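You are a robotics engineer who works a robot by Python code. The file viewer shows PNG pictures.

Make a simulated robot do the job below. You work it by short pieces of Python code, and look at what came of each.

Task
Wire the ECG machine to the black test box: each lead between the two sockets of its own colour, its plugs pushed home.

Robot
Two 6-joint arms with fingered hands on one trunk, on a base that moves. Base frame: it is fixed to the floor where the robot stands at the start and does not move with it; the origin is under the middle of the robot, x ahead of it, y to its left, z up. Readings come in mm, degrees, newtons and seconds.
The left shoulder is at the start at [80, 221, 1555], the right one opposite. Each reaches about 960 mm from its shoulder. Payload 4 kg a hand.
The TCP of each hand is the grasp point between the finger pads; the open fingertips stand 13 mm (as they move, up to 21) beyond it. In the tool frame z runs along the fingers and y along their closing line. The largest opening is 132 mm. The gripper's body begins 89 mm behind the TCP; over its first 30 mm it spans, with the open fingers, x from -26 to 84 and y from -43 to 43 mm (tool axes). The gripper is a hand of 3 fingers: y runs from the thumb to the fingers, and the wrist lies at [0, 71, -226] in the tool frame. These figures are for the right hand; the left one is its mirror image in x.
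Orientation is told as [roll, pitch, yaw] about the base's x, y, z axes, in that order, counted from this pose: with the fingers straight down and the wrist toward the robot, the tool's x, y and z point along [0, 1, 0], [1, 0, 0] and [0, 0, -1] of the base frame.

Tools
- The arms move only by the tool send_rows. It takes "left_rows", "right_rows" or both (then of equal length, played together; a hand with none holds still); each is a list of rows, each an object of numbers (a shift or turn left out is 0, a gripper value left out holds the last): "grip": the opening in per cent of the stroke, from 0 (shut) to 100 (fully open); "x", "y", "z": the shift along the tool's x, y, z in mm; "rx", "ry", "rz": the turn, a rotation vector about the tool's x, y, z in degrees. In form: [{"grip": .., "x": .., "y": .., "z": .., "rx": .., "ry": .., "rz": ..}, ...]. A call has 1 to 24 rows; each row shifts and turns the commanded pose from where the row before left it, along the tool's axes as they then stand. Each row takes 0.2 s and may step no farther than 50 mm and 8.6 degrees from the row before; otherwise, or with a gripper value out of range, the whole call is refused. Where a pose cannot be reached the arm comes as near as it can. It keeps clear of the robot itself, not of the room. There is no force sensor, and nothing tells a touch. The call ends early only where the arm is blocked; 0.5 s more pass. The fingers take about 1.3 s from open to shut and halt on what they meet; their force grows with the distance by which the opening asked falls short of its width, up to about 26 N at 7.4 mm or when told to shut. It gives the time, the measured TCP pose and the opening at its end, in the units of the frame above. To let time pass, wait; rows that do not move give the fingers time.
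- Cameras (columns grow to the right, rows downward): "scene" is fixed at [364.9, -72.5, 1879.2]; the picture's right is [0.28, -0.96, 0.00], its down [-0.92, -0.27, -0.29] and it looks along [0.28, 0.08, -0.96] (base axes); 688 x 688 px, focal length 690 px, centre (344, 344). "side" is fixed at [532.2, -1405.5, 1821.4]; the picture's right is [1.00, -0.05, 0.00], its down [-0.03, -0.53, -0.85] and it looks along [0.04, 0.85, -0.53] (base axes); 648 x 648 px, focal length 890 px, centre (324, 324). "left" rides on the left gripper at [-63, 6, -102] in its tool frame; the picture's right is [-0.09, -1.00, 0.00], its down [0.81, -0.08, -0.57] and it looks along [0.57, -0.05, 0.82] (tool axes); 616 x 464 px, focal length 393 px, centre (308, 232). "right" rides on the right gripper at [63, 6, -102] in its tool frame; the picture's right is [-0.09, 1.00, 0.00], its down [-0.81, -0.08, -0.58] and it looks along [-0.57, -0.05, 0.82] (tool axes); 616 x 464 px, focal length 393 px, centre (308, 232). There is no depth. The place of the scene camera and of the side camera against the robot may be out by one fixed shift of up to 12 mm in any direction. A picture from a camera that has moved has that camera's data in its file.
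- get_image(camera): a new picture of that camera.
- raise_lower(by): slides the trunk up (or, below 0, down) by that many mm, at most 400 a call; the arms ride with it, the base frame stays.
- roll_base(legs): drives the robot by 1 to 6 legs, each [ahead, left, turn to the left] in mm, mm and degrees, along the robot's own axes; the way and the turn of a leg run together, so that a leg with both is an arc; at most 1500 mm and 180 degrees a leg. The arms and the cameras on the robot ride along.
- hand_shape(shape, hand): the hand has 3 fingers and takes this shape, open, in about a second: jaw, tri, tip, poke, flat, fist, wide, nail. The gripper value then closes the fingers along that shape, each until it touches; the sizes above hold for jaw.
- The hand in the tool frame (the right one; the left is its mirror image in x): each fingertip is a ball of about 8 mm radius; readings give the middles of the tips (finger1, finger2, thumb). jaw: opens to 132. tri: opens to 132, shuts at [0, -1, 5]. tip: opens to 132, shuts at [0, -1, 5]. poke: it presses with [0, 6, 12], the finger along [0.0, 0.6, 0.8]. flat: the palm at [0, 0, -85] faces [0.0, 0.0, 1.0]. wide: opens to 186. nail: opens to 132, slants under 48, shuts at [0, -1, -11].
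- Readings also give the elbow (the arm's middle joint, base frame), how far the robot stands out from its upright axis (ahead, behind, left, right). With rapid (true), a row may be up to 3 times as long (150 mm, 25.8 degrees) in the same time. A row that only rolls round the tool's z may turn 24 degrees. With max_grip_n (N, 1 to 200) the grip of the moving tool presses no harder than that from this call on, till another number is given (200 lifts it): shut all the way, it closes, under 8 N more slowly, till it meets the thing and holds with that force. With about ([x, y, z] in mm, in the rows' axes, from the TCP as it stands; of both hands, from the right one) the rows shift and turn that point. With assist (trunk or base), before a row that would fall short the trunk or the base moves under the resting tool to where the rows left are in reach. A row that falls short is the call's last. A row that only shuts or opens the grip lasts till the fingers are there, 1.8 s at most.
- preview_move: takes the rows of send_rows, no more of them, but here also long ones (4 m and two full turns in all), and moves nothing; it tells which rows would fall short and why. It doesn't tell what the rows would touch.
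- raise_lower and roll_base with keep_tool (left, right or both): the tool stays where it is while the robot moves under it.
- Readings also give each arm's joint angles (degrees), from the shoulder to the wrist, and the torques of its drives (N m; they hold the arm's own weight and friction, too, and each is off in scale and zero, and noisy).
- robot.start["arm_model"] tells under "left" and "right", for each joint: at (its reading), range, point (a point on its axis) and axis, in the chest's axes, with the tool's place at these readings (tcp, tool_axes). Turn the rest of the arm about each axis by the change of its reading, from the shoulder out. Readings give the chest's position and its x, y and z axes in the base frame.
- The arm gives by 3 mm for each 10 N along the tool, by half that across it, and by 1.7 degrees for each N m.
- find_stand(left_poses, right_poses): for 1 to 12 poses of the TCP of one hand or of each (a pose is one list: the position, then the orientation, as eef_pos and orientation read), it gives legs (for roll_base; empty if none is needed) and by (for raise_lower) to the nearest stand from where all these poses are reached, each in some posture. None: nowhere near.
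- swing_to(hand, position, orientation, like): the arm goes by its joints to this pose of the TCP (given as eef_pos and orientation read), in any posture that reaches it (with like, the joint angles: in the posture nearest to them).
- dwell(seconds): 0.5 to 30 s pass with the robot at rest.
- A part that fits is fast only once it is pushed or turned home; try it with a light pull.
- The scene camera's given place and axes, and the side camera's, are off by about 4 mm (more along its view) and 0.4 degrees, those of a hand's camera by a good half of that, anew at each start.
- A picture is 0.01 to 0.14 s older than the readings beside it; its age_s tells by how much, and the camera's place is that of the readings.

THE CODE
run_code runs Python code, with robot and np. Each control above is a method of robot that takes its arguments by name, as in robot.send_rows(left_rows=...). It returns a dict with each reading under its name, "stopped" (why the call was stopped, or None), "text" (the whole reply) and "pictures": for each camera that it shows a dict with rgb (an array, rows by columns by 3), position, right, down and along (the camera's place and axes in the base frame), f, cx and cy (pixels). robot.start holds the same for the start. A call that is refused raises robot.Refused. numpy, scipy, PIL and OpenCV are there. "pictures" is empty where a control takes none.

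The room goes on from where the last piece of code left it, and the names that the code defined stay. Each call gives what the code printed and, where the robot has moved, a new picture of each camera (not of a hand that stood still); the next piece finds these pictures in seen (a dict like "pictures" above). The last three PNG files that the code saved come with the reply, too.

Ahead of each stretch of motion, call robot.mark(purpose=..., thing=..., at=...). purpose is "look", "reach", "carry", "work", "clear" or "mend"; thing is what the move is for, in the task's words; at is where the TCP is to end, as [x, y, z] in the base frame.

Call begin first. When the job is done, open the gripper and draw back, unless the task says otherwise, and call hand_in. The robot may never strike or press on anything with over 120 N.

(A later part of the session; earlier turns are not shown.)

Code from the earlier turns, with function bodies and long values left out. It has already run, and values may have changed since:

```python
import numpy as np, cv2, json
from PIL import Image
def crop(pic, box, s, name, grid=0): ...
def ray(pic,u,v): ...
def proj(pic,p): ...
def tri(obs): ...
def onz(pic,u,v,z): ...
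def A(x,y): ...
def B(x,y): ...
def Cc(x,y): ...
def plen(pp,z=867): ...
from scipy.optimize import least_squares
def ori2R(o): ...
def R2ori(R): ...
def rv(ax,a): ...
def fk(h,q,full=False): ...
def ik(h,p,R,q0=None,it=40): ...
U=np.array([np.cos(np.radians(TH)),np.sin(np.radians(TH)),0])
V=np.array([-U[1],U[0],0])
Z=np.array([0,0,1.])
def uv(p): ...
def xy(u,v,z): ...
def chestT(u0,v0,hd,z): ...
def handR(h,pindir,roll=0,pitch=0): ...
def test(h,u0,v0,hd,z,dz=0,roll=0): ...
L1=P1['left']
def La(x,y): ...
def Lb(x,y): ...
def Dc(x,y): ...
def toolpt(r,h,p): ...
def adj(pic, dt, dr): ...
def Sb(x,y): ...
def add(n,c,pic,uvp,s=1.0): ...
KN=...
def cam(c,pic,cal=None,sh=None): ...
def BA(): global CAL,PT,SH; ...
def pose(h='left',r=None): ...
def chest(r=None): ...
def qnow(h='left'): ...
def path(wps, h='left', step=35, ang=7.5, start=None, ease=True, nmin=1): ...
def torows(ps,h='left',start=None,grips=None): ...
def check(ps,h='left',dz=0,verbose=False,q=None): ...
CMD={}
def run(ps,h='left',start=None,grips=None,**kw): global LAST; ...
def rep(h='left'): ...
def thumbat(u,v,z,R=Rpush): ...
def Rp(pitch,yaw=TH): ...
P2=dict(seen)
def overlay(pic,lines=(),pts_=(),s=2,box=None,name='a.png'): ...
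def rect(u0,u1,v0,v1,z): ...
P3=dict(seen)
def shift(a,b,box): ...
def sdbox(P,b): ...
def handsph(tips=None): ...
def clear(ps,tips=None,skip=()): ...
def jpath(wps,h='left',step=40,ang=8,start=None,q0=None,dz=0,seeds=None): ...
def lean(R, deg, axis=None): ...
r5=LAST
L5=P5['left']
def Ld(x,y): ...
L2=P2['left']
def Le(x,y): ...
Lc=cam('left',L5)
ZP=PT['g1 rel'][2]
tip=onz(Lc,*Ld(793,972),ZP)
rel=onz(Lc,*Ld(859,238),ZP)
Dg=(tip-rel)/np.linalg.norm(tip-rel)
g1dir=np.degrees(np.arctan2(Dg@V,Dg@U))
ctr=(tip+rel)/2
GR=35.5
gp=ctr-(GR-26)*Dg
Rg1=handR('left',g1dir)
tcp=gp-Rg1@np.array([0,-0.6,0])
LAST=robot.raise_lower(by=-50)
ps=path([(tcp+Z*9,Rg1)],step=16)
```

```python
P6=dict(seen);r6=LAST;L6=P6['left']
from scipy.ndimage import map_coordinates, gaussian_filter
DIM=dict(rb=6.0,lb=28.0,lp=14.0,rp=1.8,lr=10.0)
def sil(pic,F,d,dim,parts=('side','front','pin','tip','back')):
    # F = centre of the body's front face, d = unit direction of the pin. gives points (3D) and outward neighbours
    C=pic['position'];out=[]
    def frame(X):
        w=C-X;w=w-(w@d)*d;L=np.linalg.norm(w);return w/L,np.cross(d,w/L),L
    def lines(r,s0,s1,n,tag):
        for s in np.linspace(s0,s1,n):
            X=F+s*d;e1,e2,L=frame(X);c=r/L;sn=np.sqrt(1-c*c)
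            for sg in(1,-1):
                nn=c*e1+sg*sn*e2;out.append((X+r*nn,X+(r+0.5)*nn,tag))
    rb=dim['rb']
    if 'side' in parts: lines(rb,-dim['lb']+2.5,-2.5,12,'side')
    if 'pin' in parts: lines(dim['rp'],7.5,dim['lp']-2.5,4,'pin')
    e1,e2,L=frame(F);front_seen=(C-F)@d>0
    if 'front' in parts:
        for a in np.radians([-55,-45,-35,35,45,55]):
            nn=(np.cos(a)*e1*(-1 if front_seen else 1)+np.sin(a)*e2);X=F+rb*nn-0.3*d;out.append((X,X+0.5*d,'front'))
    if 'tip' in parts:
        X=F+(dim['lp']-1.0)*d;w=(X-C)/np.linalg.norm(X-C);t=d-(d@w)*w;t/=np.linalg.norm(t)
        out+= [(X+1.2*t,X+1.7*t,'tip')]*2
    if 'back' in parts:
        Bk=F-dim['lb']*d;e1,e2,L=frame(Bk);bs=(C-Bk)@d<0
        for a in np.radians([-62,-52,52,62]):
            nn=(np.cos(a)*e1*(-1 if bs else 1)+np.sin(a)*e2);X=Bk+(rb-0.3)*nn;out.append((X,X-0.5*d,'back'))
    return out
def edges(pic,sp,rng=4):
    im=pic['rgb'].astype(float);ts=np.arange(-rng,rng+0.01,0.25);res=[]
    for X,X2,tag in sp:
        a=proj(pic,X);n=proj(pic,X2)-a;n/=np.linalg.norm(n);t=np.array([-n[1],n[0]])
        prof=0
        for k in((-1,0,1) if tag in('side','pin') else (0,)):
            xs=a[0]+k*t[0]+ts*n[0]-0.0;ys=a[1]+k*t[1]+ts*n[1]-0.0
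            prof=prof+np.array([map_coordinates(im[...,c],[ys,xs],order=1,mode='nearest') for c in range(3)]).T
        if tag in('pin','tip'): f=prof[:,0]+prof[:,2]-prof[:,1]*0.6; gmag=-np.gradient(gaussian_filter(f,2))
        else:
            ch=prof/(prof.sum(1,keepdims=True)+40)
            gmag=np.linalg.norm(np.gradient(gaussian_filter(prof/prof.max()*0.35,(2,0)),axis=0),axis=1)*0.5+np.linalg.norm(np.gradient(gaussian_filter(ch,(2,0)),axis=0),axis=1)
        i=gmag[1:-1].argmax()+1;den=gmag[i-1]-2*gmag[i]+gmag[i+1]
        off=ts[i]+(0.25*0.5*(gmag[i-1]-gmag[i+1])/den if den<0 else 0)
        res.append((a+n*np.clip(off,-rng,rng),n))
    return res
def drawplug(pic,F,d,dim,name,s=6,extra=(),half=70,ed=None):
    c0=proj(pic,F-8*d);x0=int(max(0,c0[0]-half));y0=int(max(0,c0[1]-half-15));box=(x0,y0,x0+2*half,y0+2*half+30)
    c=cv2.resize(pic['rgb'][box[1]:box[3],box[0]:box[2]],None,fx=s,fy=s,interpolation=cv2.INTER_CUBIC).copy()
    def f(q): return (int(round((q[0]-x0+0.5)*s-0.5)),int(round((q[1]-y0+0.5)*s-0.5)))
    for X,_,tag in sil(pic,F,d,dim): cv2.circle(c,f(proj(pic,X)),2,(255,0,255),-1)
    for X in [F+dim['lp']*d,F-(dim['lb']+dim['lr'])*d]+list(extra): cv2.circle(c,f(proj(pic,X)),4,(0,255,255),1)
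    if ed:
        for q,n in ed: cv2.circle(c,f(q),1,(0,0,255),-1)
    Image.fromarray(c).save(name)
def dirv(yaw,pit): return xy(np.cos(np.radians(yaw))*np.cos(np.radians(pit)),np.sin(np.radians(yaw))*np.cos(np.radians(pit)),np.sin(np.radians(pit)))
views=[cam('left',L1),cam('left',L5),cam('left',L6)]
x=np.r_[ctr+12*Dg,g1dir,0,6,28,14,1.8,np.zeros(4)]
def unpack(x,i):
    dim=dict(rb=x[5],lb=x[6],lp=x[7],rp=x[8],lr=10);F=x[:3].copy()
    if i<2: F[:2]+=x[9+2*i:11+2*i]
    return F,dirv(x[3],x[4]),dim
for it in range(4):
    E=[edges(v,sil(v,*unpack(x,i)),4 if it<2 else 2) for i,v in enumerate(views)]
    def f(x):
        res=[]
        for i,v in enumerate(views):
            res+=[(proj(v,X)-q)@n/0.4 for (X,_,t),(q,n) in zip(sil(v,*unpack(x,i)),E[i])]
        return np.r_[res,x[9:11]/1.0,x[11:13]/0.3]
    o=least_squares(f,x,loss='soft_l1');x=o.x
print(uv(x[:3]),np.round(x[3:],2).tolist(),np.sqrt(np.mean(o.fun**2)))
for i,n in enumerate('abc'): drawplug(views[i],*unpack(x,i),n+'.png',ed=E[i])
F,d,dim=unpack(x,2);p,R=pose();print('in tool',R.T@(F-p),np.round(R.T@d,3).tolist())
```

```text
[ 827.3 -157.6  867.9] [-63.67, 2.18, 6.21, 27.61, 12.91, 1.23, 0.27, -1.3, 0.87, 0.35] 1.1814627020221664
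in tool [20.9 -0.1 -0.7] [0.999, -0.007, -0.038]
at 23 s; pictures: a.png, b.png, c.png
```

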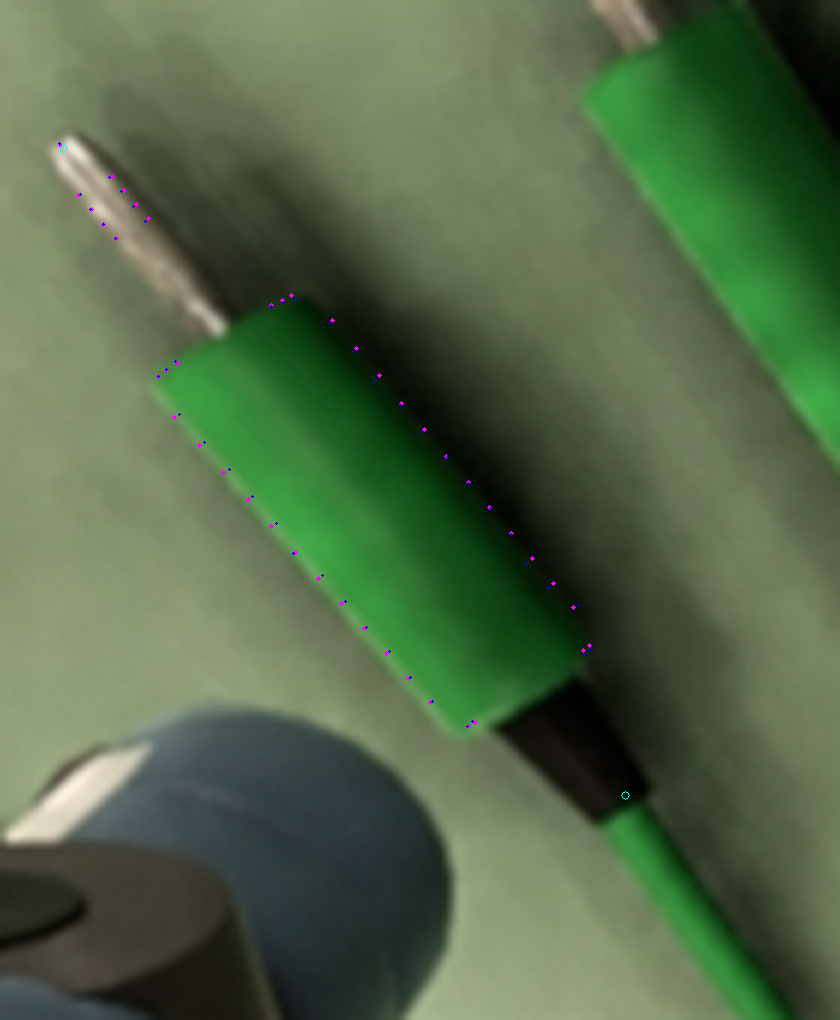

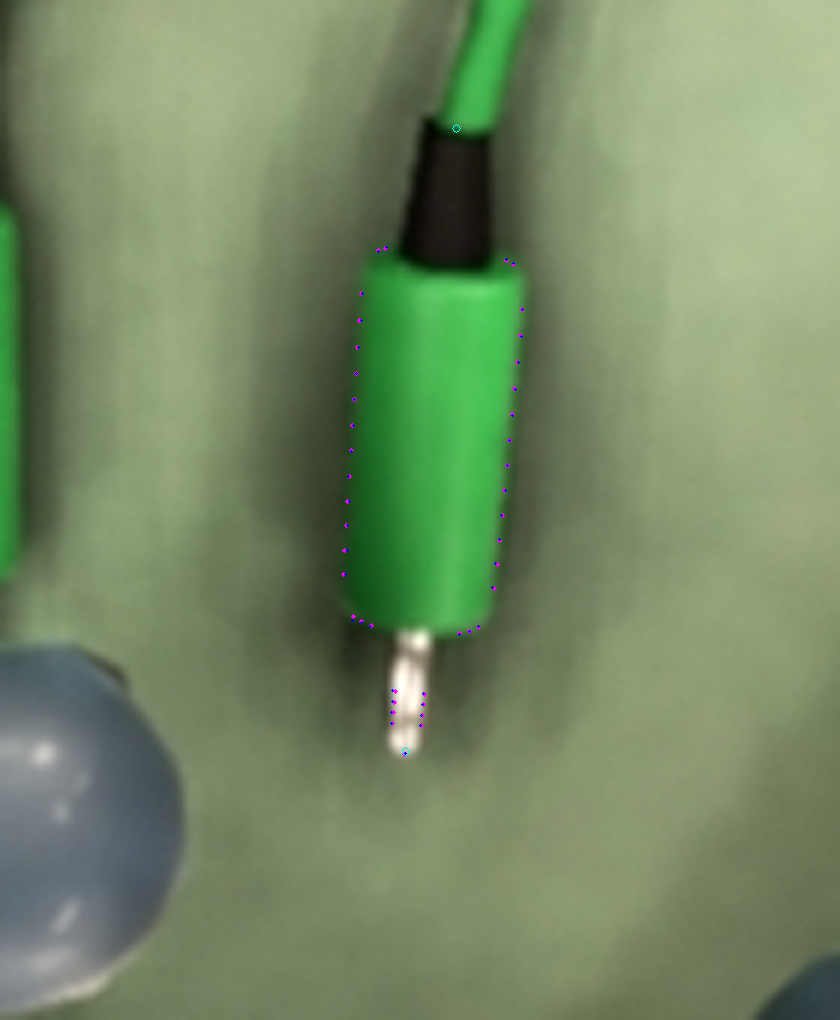

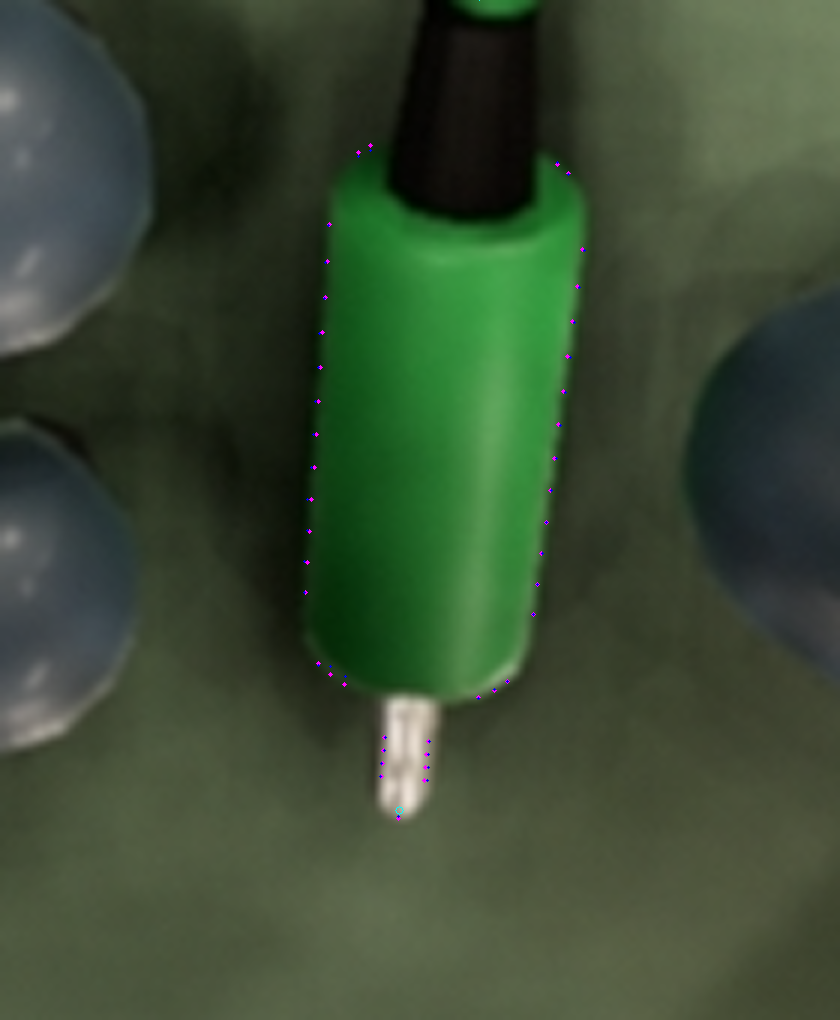

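```python
for it in range(3):
    x[4]=0
    E=[edges(v,sil(v,*unpack(x,i)),2) for i,v in enumerate(views)]
    o=least_squares(lambda y:np.r_[f(y),y[4]*100],x,loss='soft_l1');x=o.x
print(uv(x[:3]),np.round(x[3:],2).tolist(),np.sqrt(np.mean(o.fun**2)))
DIM=dict(rb=x[5],lb=x[6],lp=x[7],rp=x[8],lr=10)
F,d,_=unpack(x,2)
R=handR('left',x[3]);tcp=F-21.3*d+R[:,1]*0.6;tcp[2]=857.0
print(uv(tcp))
ps=path([(tcp,R)],step=6,ease=False)
robot.mark(purpose='reach',thing='green lead',at=list(tcp))
run(ps)
LAST=robot.send_rows(left_rows=[dict(grip=0)],max_grip_n=5);rep()
```

```text
[ 826.7 -156.5  869.1] [-63.45, 0.0, 6.12, 27.49, 13.1, 1.27, 0.18, -2.51, 1.25, 0.03] 1.279988989381249
[ 816.7 -137.8  857. ]
t 24.0 uv [ 820.4 -137.   861. ] ori [0.1, 0.0, -139.2] gap 26.1 err [3.68, 0.75, 4.0] rot [-0.0, 0.1, 0.35] 
  q [15.3, 29.9, 0.0, 47.7, -16.9, -39.9, -153.7] tq [-1.33, 12.68, -0.52, 1.49, 0.21, -0.26, 0.0] tips [[-12.6, 20.1, -11.1], [11.7, 20.9, -12.4], [0.1, -21.5, -11.4]] chest z 1505.4
t 25.7 uv [ 821.  -137.8  861.6] ori [0.2, 0.1, -139.2] gap 4.9 err [4.3, -0.04, 4.6] rot [0.1, 0.2, 0.35] 
  q [15.3, 29.9, 0.0, 47.7, -16.9, -40.0, -153.6] tq [-1.33, 11.18, -0.44, 1.28, -0.11, -0.25, 0.01] tips [[-11.8, 9.7, -10.2], [11.8, 13.1, -13.3], [-0.1, -8.2, -12.2]] chest z 1505.3
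at 26 s; pictures: scene, left, side
```

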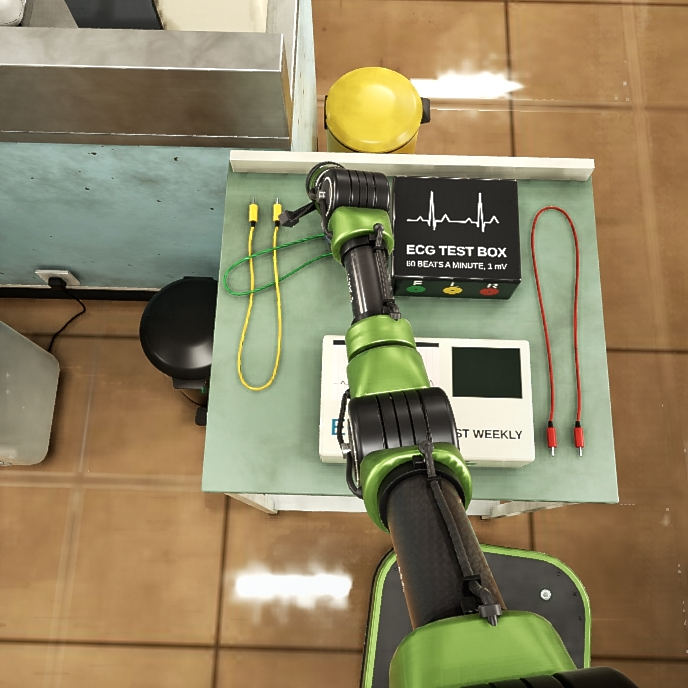

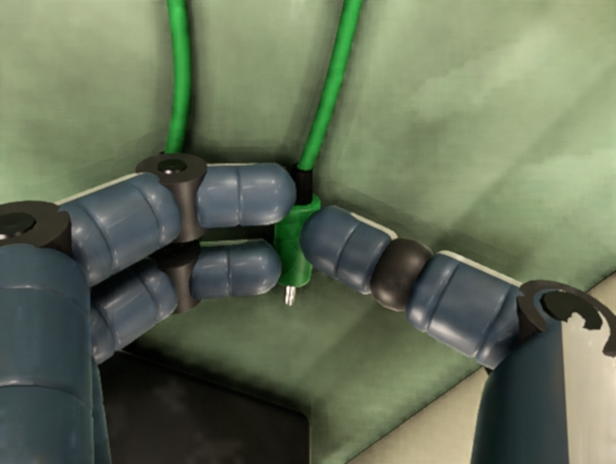

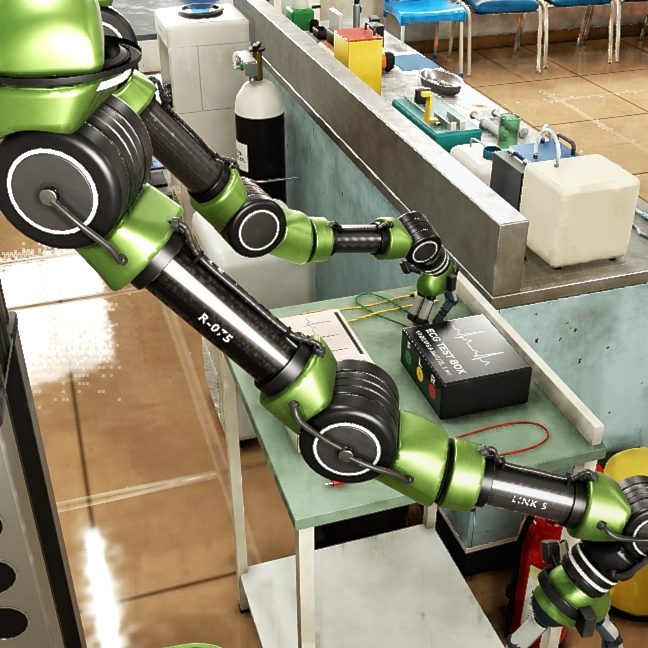

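```python
P7=dict(seen);r7=LAST
st=CMD['left']
ps=[(st[0]+Z*k,st[1]) for k in (6,14,22,30,40)]
robot.mark(purpose='carry',thing='green lead',at=list(ps[-1][0]))
run(ps,start=st)
def look(c='left'): return robot.get_image(camera=c)['pictures'][c]
g=look();crop(g,(220,140,380,330),6,'a.png',10)
```

```text
t 27.4 uv [ 816.7 -138.   895.5] ori [-0.3, 0.5, -139.0] gap 0.0 err [0.01, -0.26, -1.5] rot [0.5, -0.3, 0.15] 
  q [15.2, 26.8, 0.0, 58.6, -15.3, -47.1, -156.4] tq [-1.07, 19.38, -0.62, 6.02, -0.12, 0.18, 0.01] tips [[-12.2, 5.6, -10.7], [11.4, 5.9, -10.6], [0.0, -4.5, -12.0]] chest z 1504.5
at 27 s; pictures: scene, left, side, a.png
```

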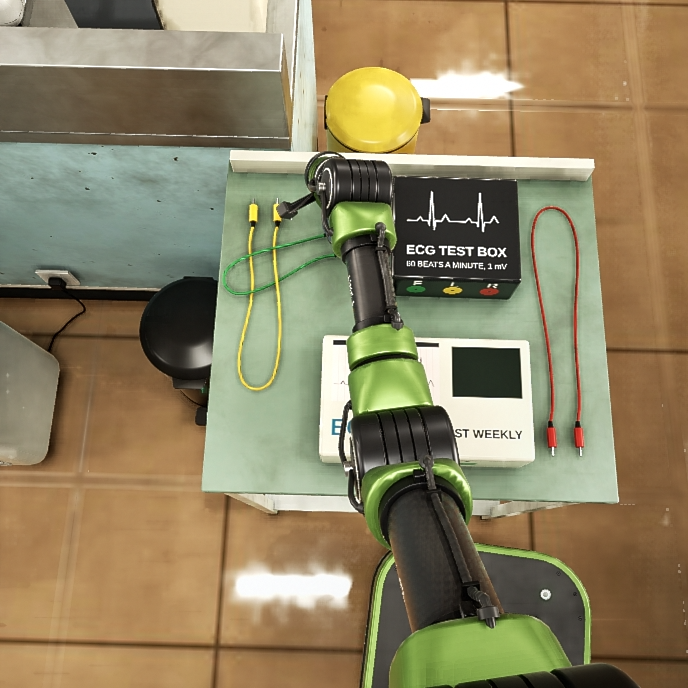

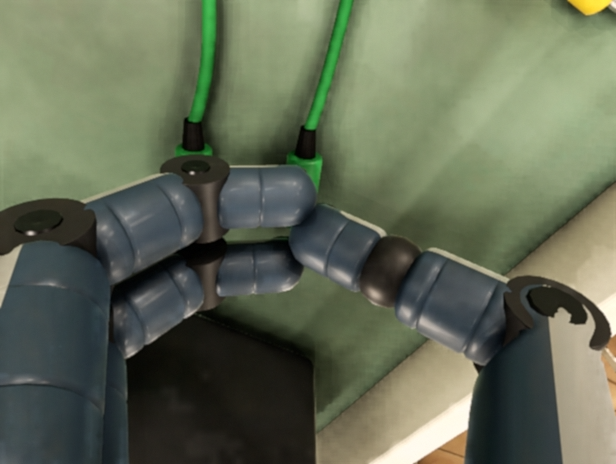

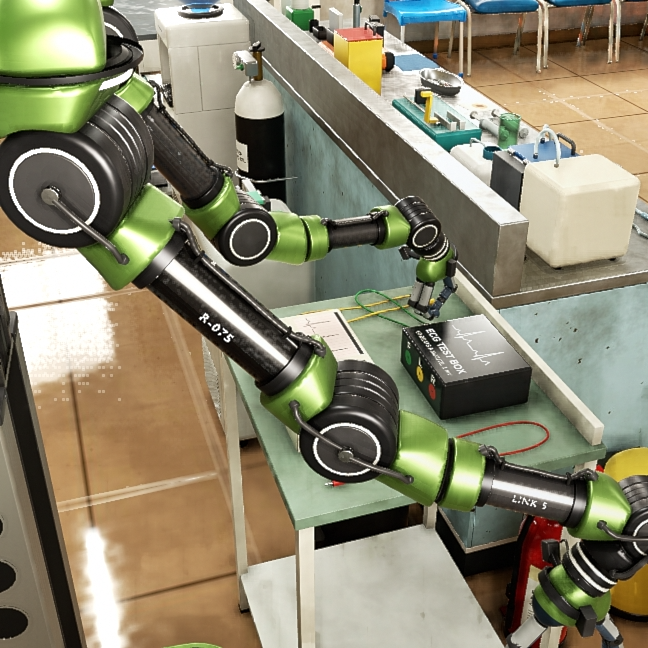

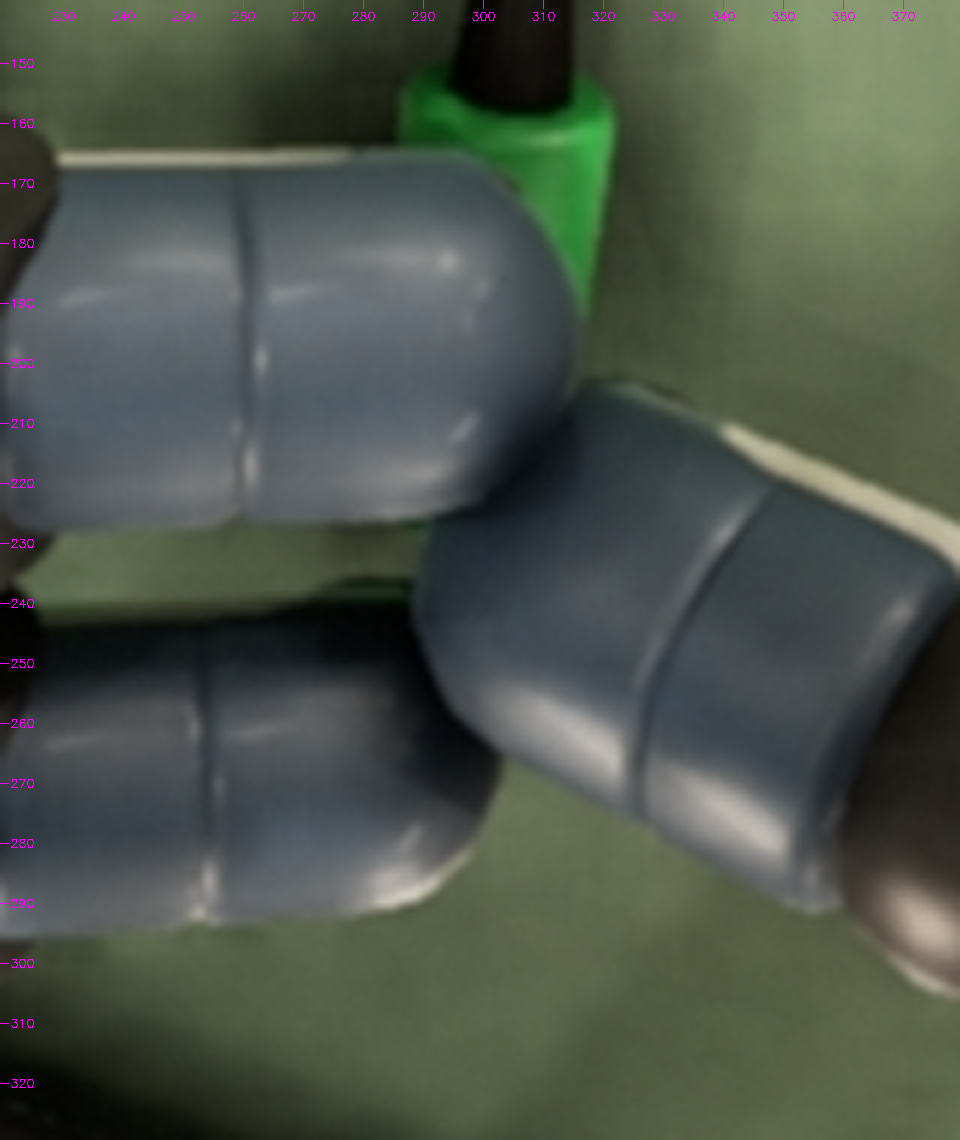

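```python
P8=dict(seen);r8=LAST
def ray_tool(pic,r,u,v):
    o,d=ray(cam('left',pic),u,v);p,R=pose('left',r);return R.T@(o-p),R.T@d
def tool_onx(pic,r,u,v,x):
    o,d=ray_tool(pic,r,u,v);return o+d*(x-o[0])/d[0]
print('f1 DIP',tool_onx(L6,r6,127,166,-12.3-10),'thumb DIP',tool_onx(L6,r6,446,280,0),'f1 PIP',tool_onx(P8['left'],r8,36,221,-12.3-12),'f1 DIP shut',tool_onx(P8['left'],r8,194,167,-22.3))
def fitplug(pic,F,d,flat=False,parts=('side','front','pin','tip','back'),name=None,keep=None,prior=None,rngs=(5,4,2.5,2),zfix=None):
    y=np.r_[uv(F),np.degrees(np.arctan2(d@V,d@U)),np.degrees(np.arcsin(d[2]))];y0=y.copy()
    def sp(y): return sil(pic,xy(*y[:3]),dirv(y[3],y[4]),DIM,parts)
    for rng in rngs:
        s=sp(y);idx=[i for i,a in enumerate(s) if keep is None or keep(proj(pic,a[0]),a[2])]
        E=edges(pic,[s[i] for i in idx],rng)
        def f(y):
            s=sp(y);res=[(proj(pic,s[i][0])-q)@n/0.4 for i,(q,n) in zip(idx,E)]
            res+=list((y-y0)/(np.array([10,10,10,15,8]) if prior is None else np.array(prior)))
            if flat: res.append(y[4]/0.5)
            if zfix is not None: res.append((y[2]-zfix)/0.2)
            return np.array(res)
        o=least_squares(f,y,loss='soft_l1');y=o.x
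    F,d=xy(*y[:3]),dirv(y[3],y[4])
    if name: drawplug(pic,F,d,DIM,name,ed=E)
    print('plug',y,'rms %.2f'%np.sqrt(np.mean(o.fun**2)))
    return F,d
Lc=cam('left',L5)
rel2=PT['g2 rel'];d2=dirv(-64.5,0)
F2,d2=fitplug(Lc,rel2+38*d2,d2,flat=True,parts=('side','front','back'),name='a.png')
F1,d1=fitplug(Lc,F,d,flat=True)
p,R=pose('left',r7);print('g2 in tool at the grasp',R.T@(F2-p),'g1',R.T@(F1-p))
crop(P7['left'],(130,120,400,330),4,'b.png',20)
overlay(cam('left',P8['left']),[],[F1-37.5*d1,F2-37.5*d2],s=3,box=(130,60,430,330),name='c.png')
```

```text
f1 DIP [-22.3  41.1 -21.6] thumb DIP [  0.  -35.3 -25.7] f1 PIP [-24.3  43.5 -47.4] f1 DIP shut [-22.3  25.3 -20.3]
plug [ 793.4 -174.1  867.4  -64.1    0. ] rms 0.72
plug [ 827.8 -156.8  869.3  -64.    -0.1] rms 0.38
g2 in tool at the grasp [20.4 40.8 -5.8] g1 [20.2  2.2 -7.6]
at 27 s; pictures: a.png, b.png, c.png
```

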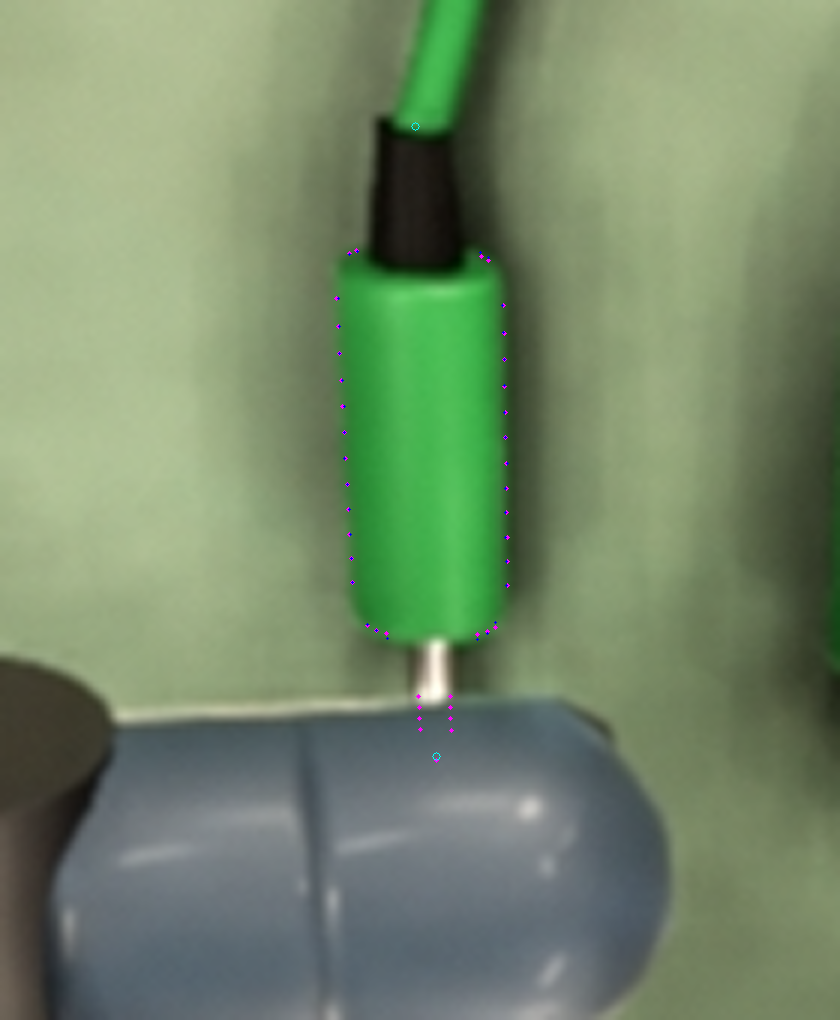

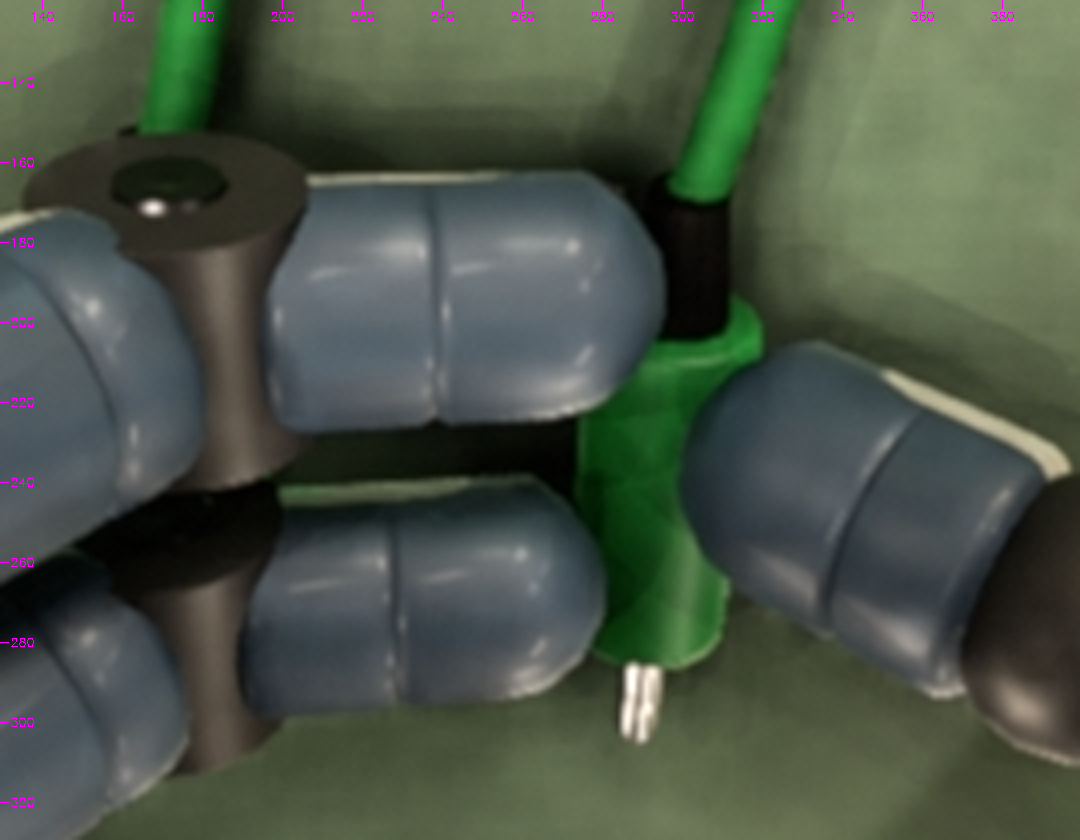

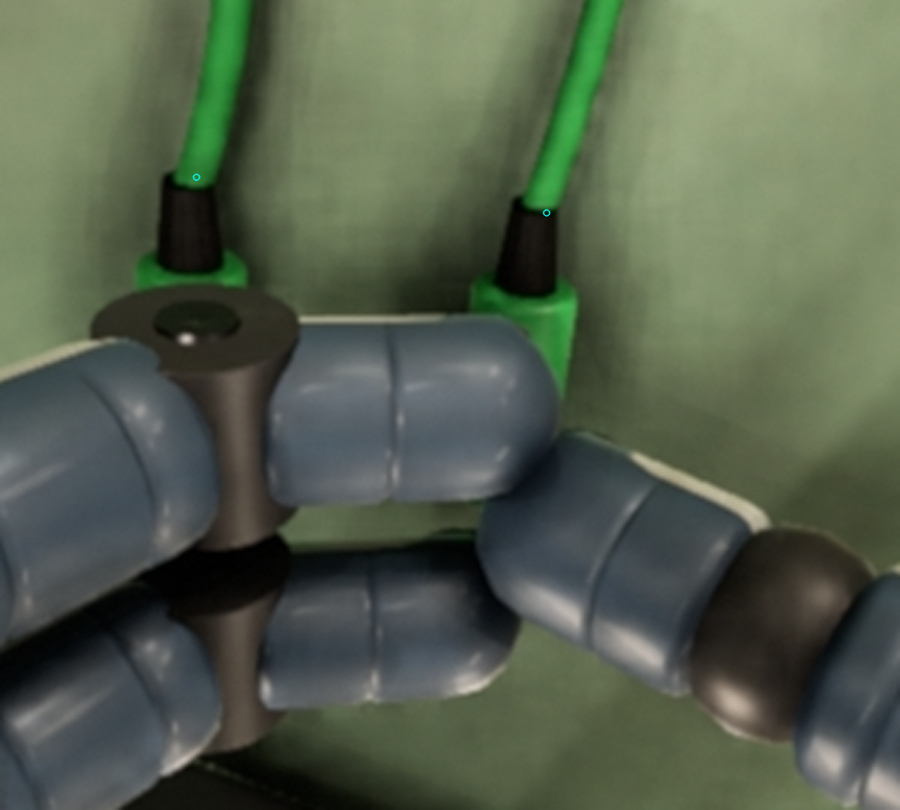

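```python
R=handR('left',-63.8)
Fg=xy(826.6,-156.5,868)
base=Fg-21.3*R[:,0]
t1=base-R[:,1]*0.5;t1[2]=872
robot.mark(purpose='mend',thing='green lead',at=list(t1))
p0,_=pose()
ps=[(p0,R),(p0*0.6+t1*0.4,R),(p0*0.2+t1*0.8,R),(t1,R)]
run(ps,grips=[14,14,14,14],max_grip_n=200)
g=look();Lc=cam('left',g)
F1,d1=fitplug(Lc,Fg,R[:,0],flat=True,name='a.png')
p,Rm=pose();print('in tool',Rm.T@(F1-p),np.round(Rm.T@d1,3).tolist())
```

```text
t 28.6 uv [ 816.7 -136.1  872.8] ori [-0.1, -0.4, -139.1] gap 17.8 err [-0.97, 1.12, 0.8] rot [-0.4, -0.1, -0.1] 
  q [15.5, 28.3, 0.0, 52.5, -15.6, -43.3, -155.5] tq [-1.31, 19.68, -0.78, 5.81, -0.16, 0.3, 0.08] tips [[-12.4, 17.1, -10.7], [12.0, 17.1, -9.6], [-0.8, -18.9, -12.6]] chest z 1504.5
plug [ 825.8 -154.6  870.2  -64.6   -1.4] rms 0.91
in tool [20.7  0.   2.5] [1.0, 0.015, 0.023]
at 29 s; pictures: scene, left, side, a.png
```

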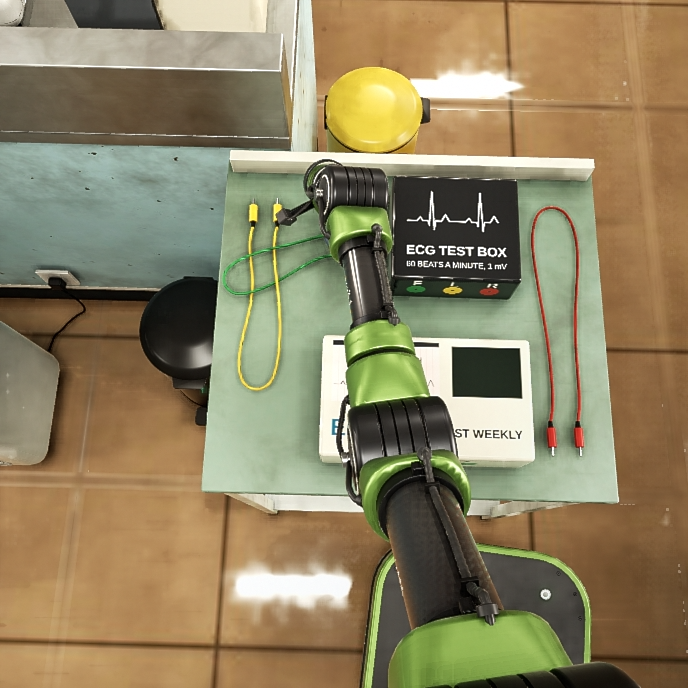

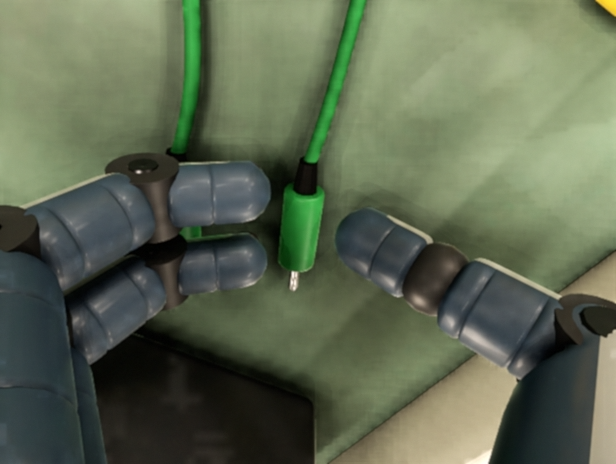

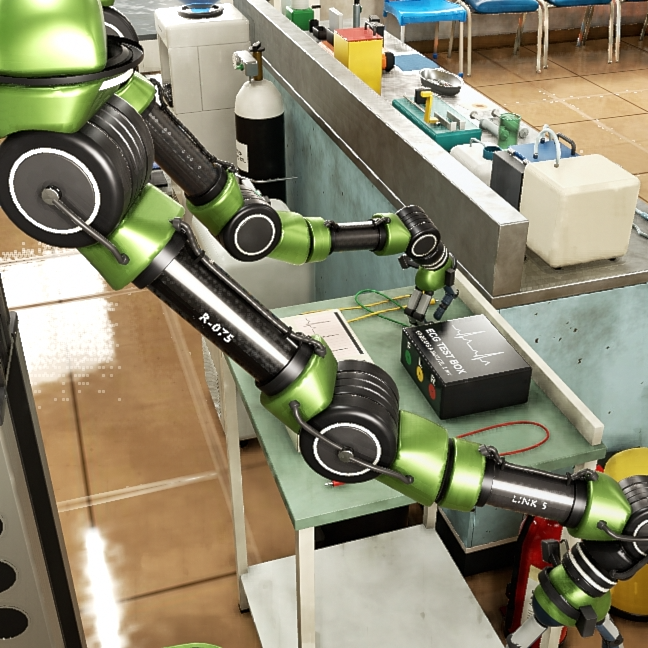

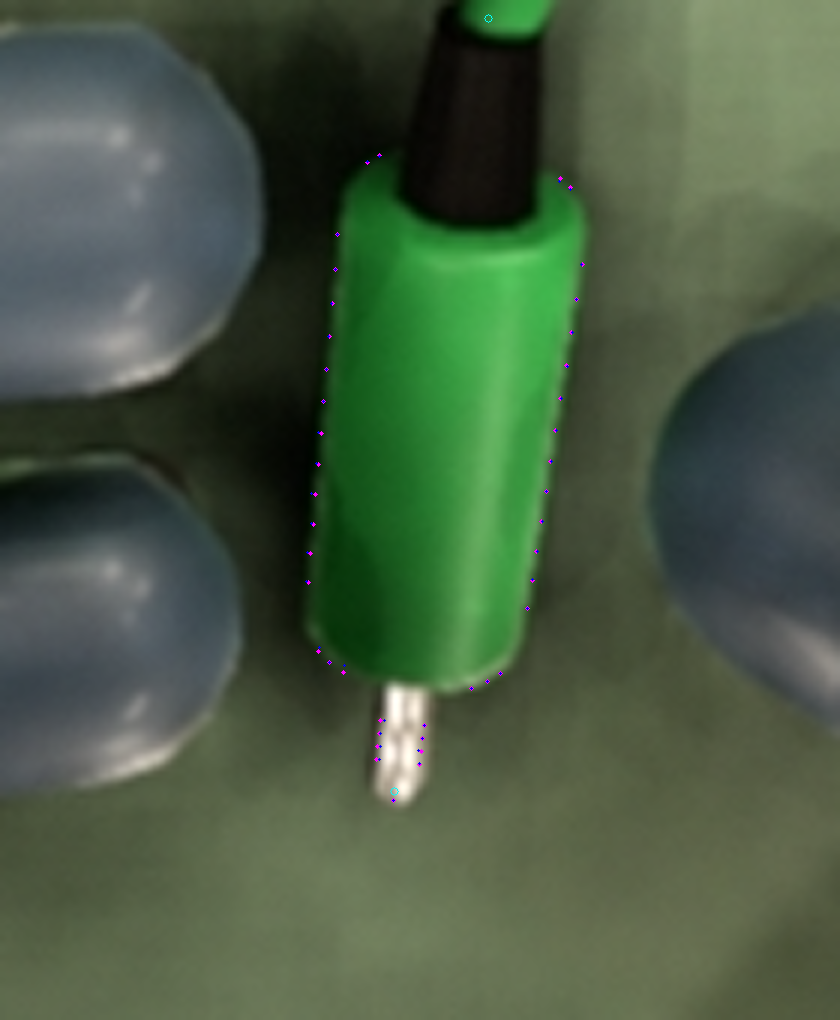

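```python
p,Rm=pose();R=Rm
ps=[(p+Rm[:,1]*y-Z*z,handR('left',-64.2)) for y,z in [(-1.5,7),(-4,10),(-8,12.5),(-10.5,15.5)]]
robot.mark(purpose='mend',thing='green lead',at=list(ps[-1][0]))
run(ps)
g=look();Lc=cam('left',g)
F1,d1=fitplug(Lc,F1-Rm[:,1]*7,d1,flat=True,name='a.png',rngs=(8,5,3,2),keep=lambda q,t:True)
p,Rm=pose();print('in tool',Rm.T@(F1-p),np.round(Rm.T@d1,3).tolist())
```

```text
t 29.9 uv [ 826.8 -132.1  858.5] ori [0.1, 0.2, -139.6] gap 18.0 err [0.72, -0.68, 1.27] rot [0.2, 0.1, 0.0] 
  q [15.8, 31.8, 0.0, 43.9, -16.4, -37.7, -154.4] tq [-2.01, 17.13, -0.73, 4.87, 0.04, -0.03, 0.05] tips [[-12.4, 17.1, -10.7], [11.7, 16.6, -12.1], [-0.8, -18.9, -12.6]] chest z 1504.5
plug [ 833.7 -154.6  869.8  -60.7   -0.5] rms 1.45
in tool [ 23.3   3.5 -11.3] [0.998, -0.061, 0.01]
at 30 s; pictures: scene, left, side, a.png
```

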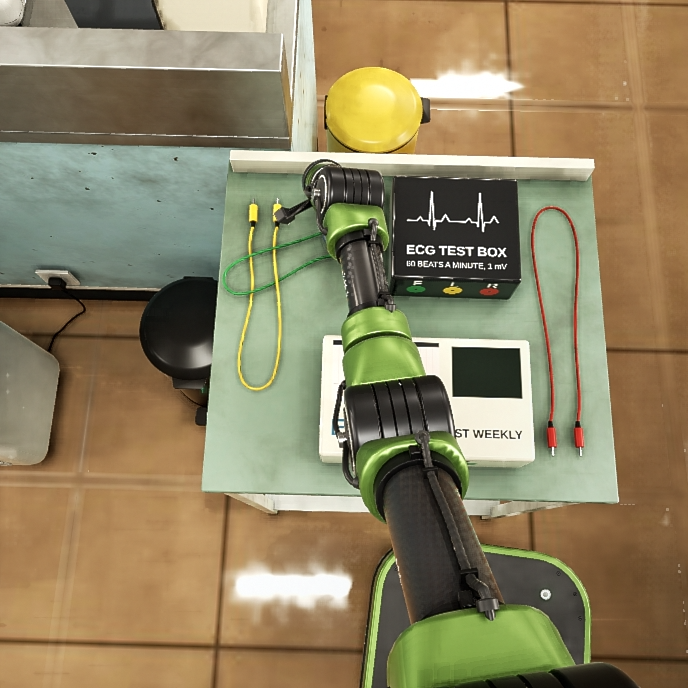

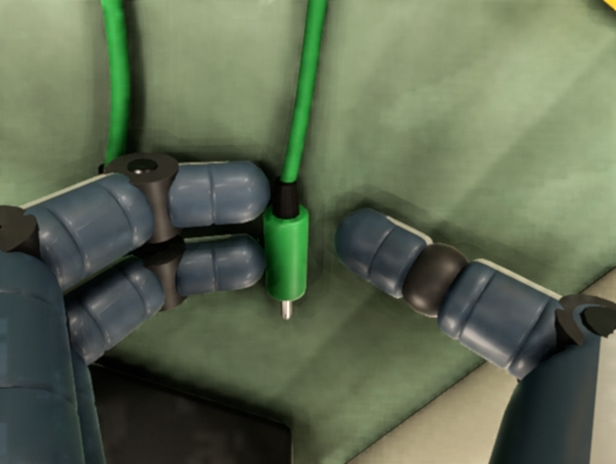

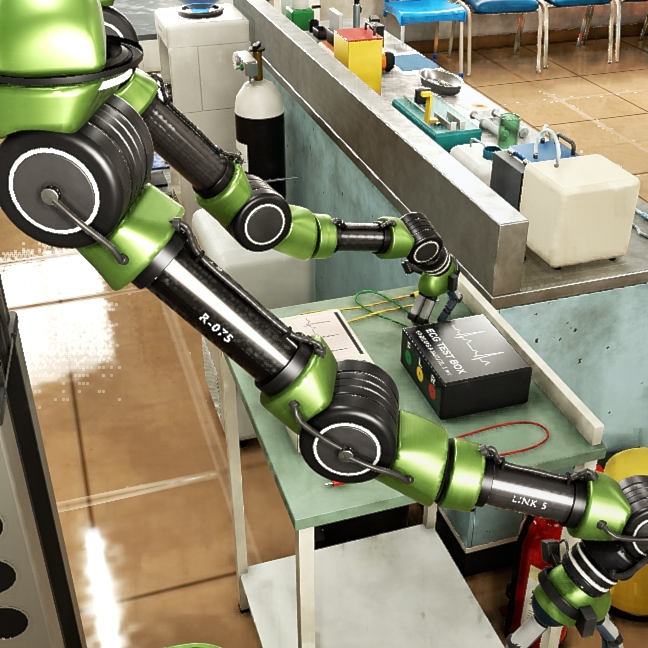

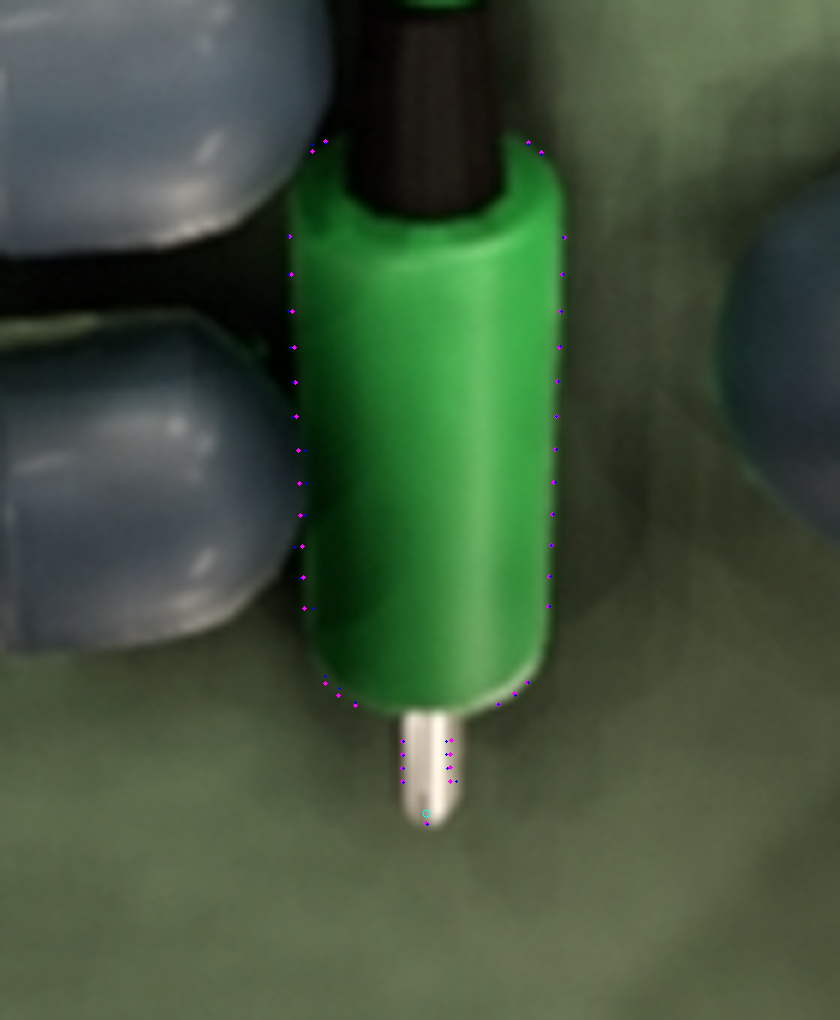

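```python
st=CMD['left']
ps=[(st[0]+st[1]@np.array([2.0,-1.0,1.2]),st[1])]
run(ps,start=st)
LAST=robot.send_rows(left_rows=[dict(grip=0)],max_grip_n=5);rep()
g=look();crop(g,(220,140,380,330),6,'a.png',10)
```

```text
t 30.7 uv [ 829.4 -133.8  857.9] ori [0.3, 0.4, -139.6] gap 18.4 err [1.5, -1.01, 1.87] rot [0.4, 0.3, 0.0] 
  q [15.7, 32.2, 0.0, 43.1, -17.0, -37.0, -153.8] tq [-2.34, 18.46, -0.58, 4.07, 0.19, 0.32, 0.2] tips [[-12.4, 17.1, -10.7], [11.7, 16.6, -12.1], [-0.1, -17.3, -11.7]] chest z 1506.3
t 32.0 uv [ 830.  -133.3  857.7] ori [0.3, 0.5, -139.7] gap 5.9 err [2.13, -0.56, 1.67] rot [0.5, 0.3, 0.1] 
  q [15.7, 32.4, 0.0, 42.8, -17.0, -36.9, -153.8] tq [-1.4, 16.47, -0.73, 4.43, 0.12, -0.23, -0.01] tips [[-12.1, 11.1, -9.5], [12.0, 11.2, -10.2], [-0.1, -11.4, -12.1]] chest z 1505.4
at 32 s; pictures: scene, left, side, a.png
```

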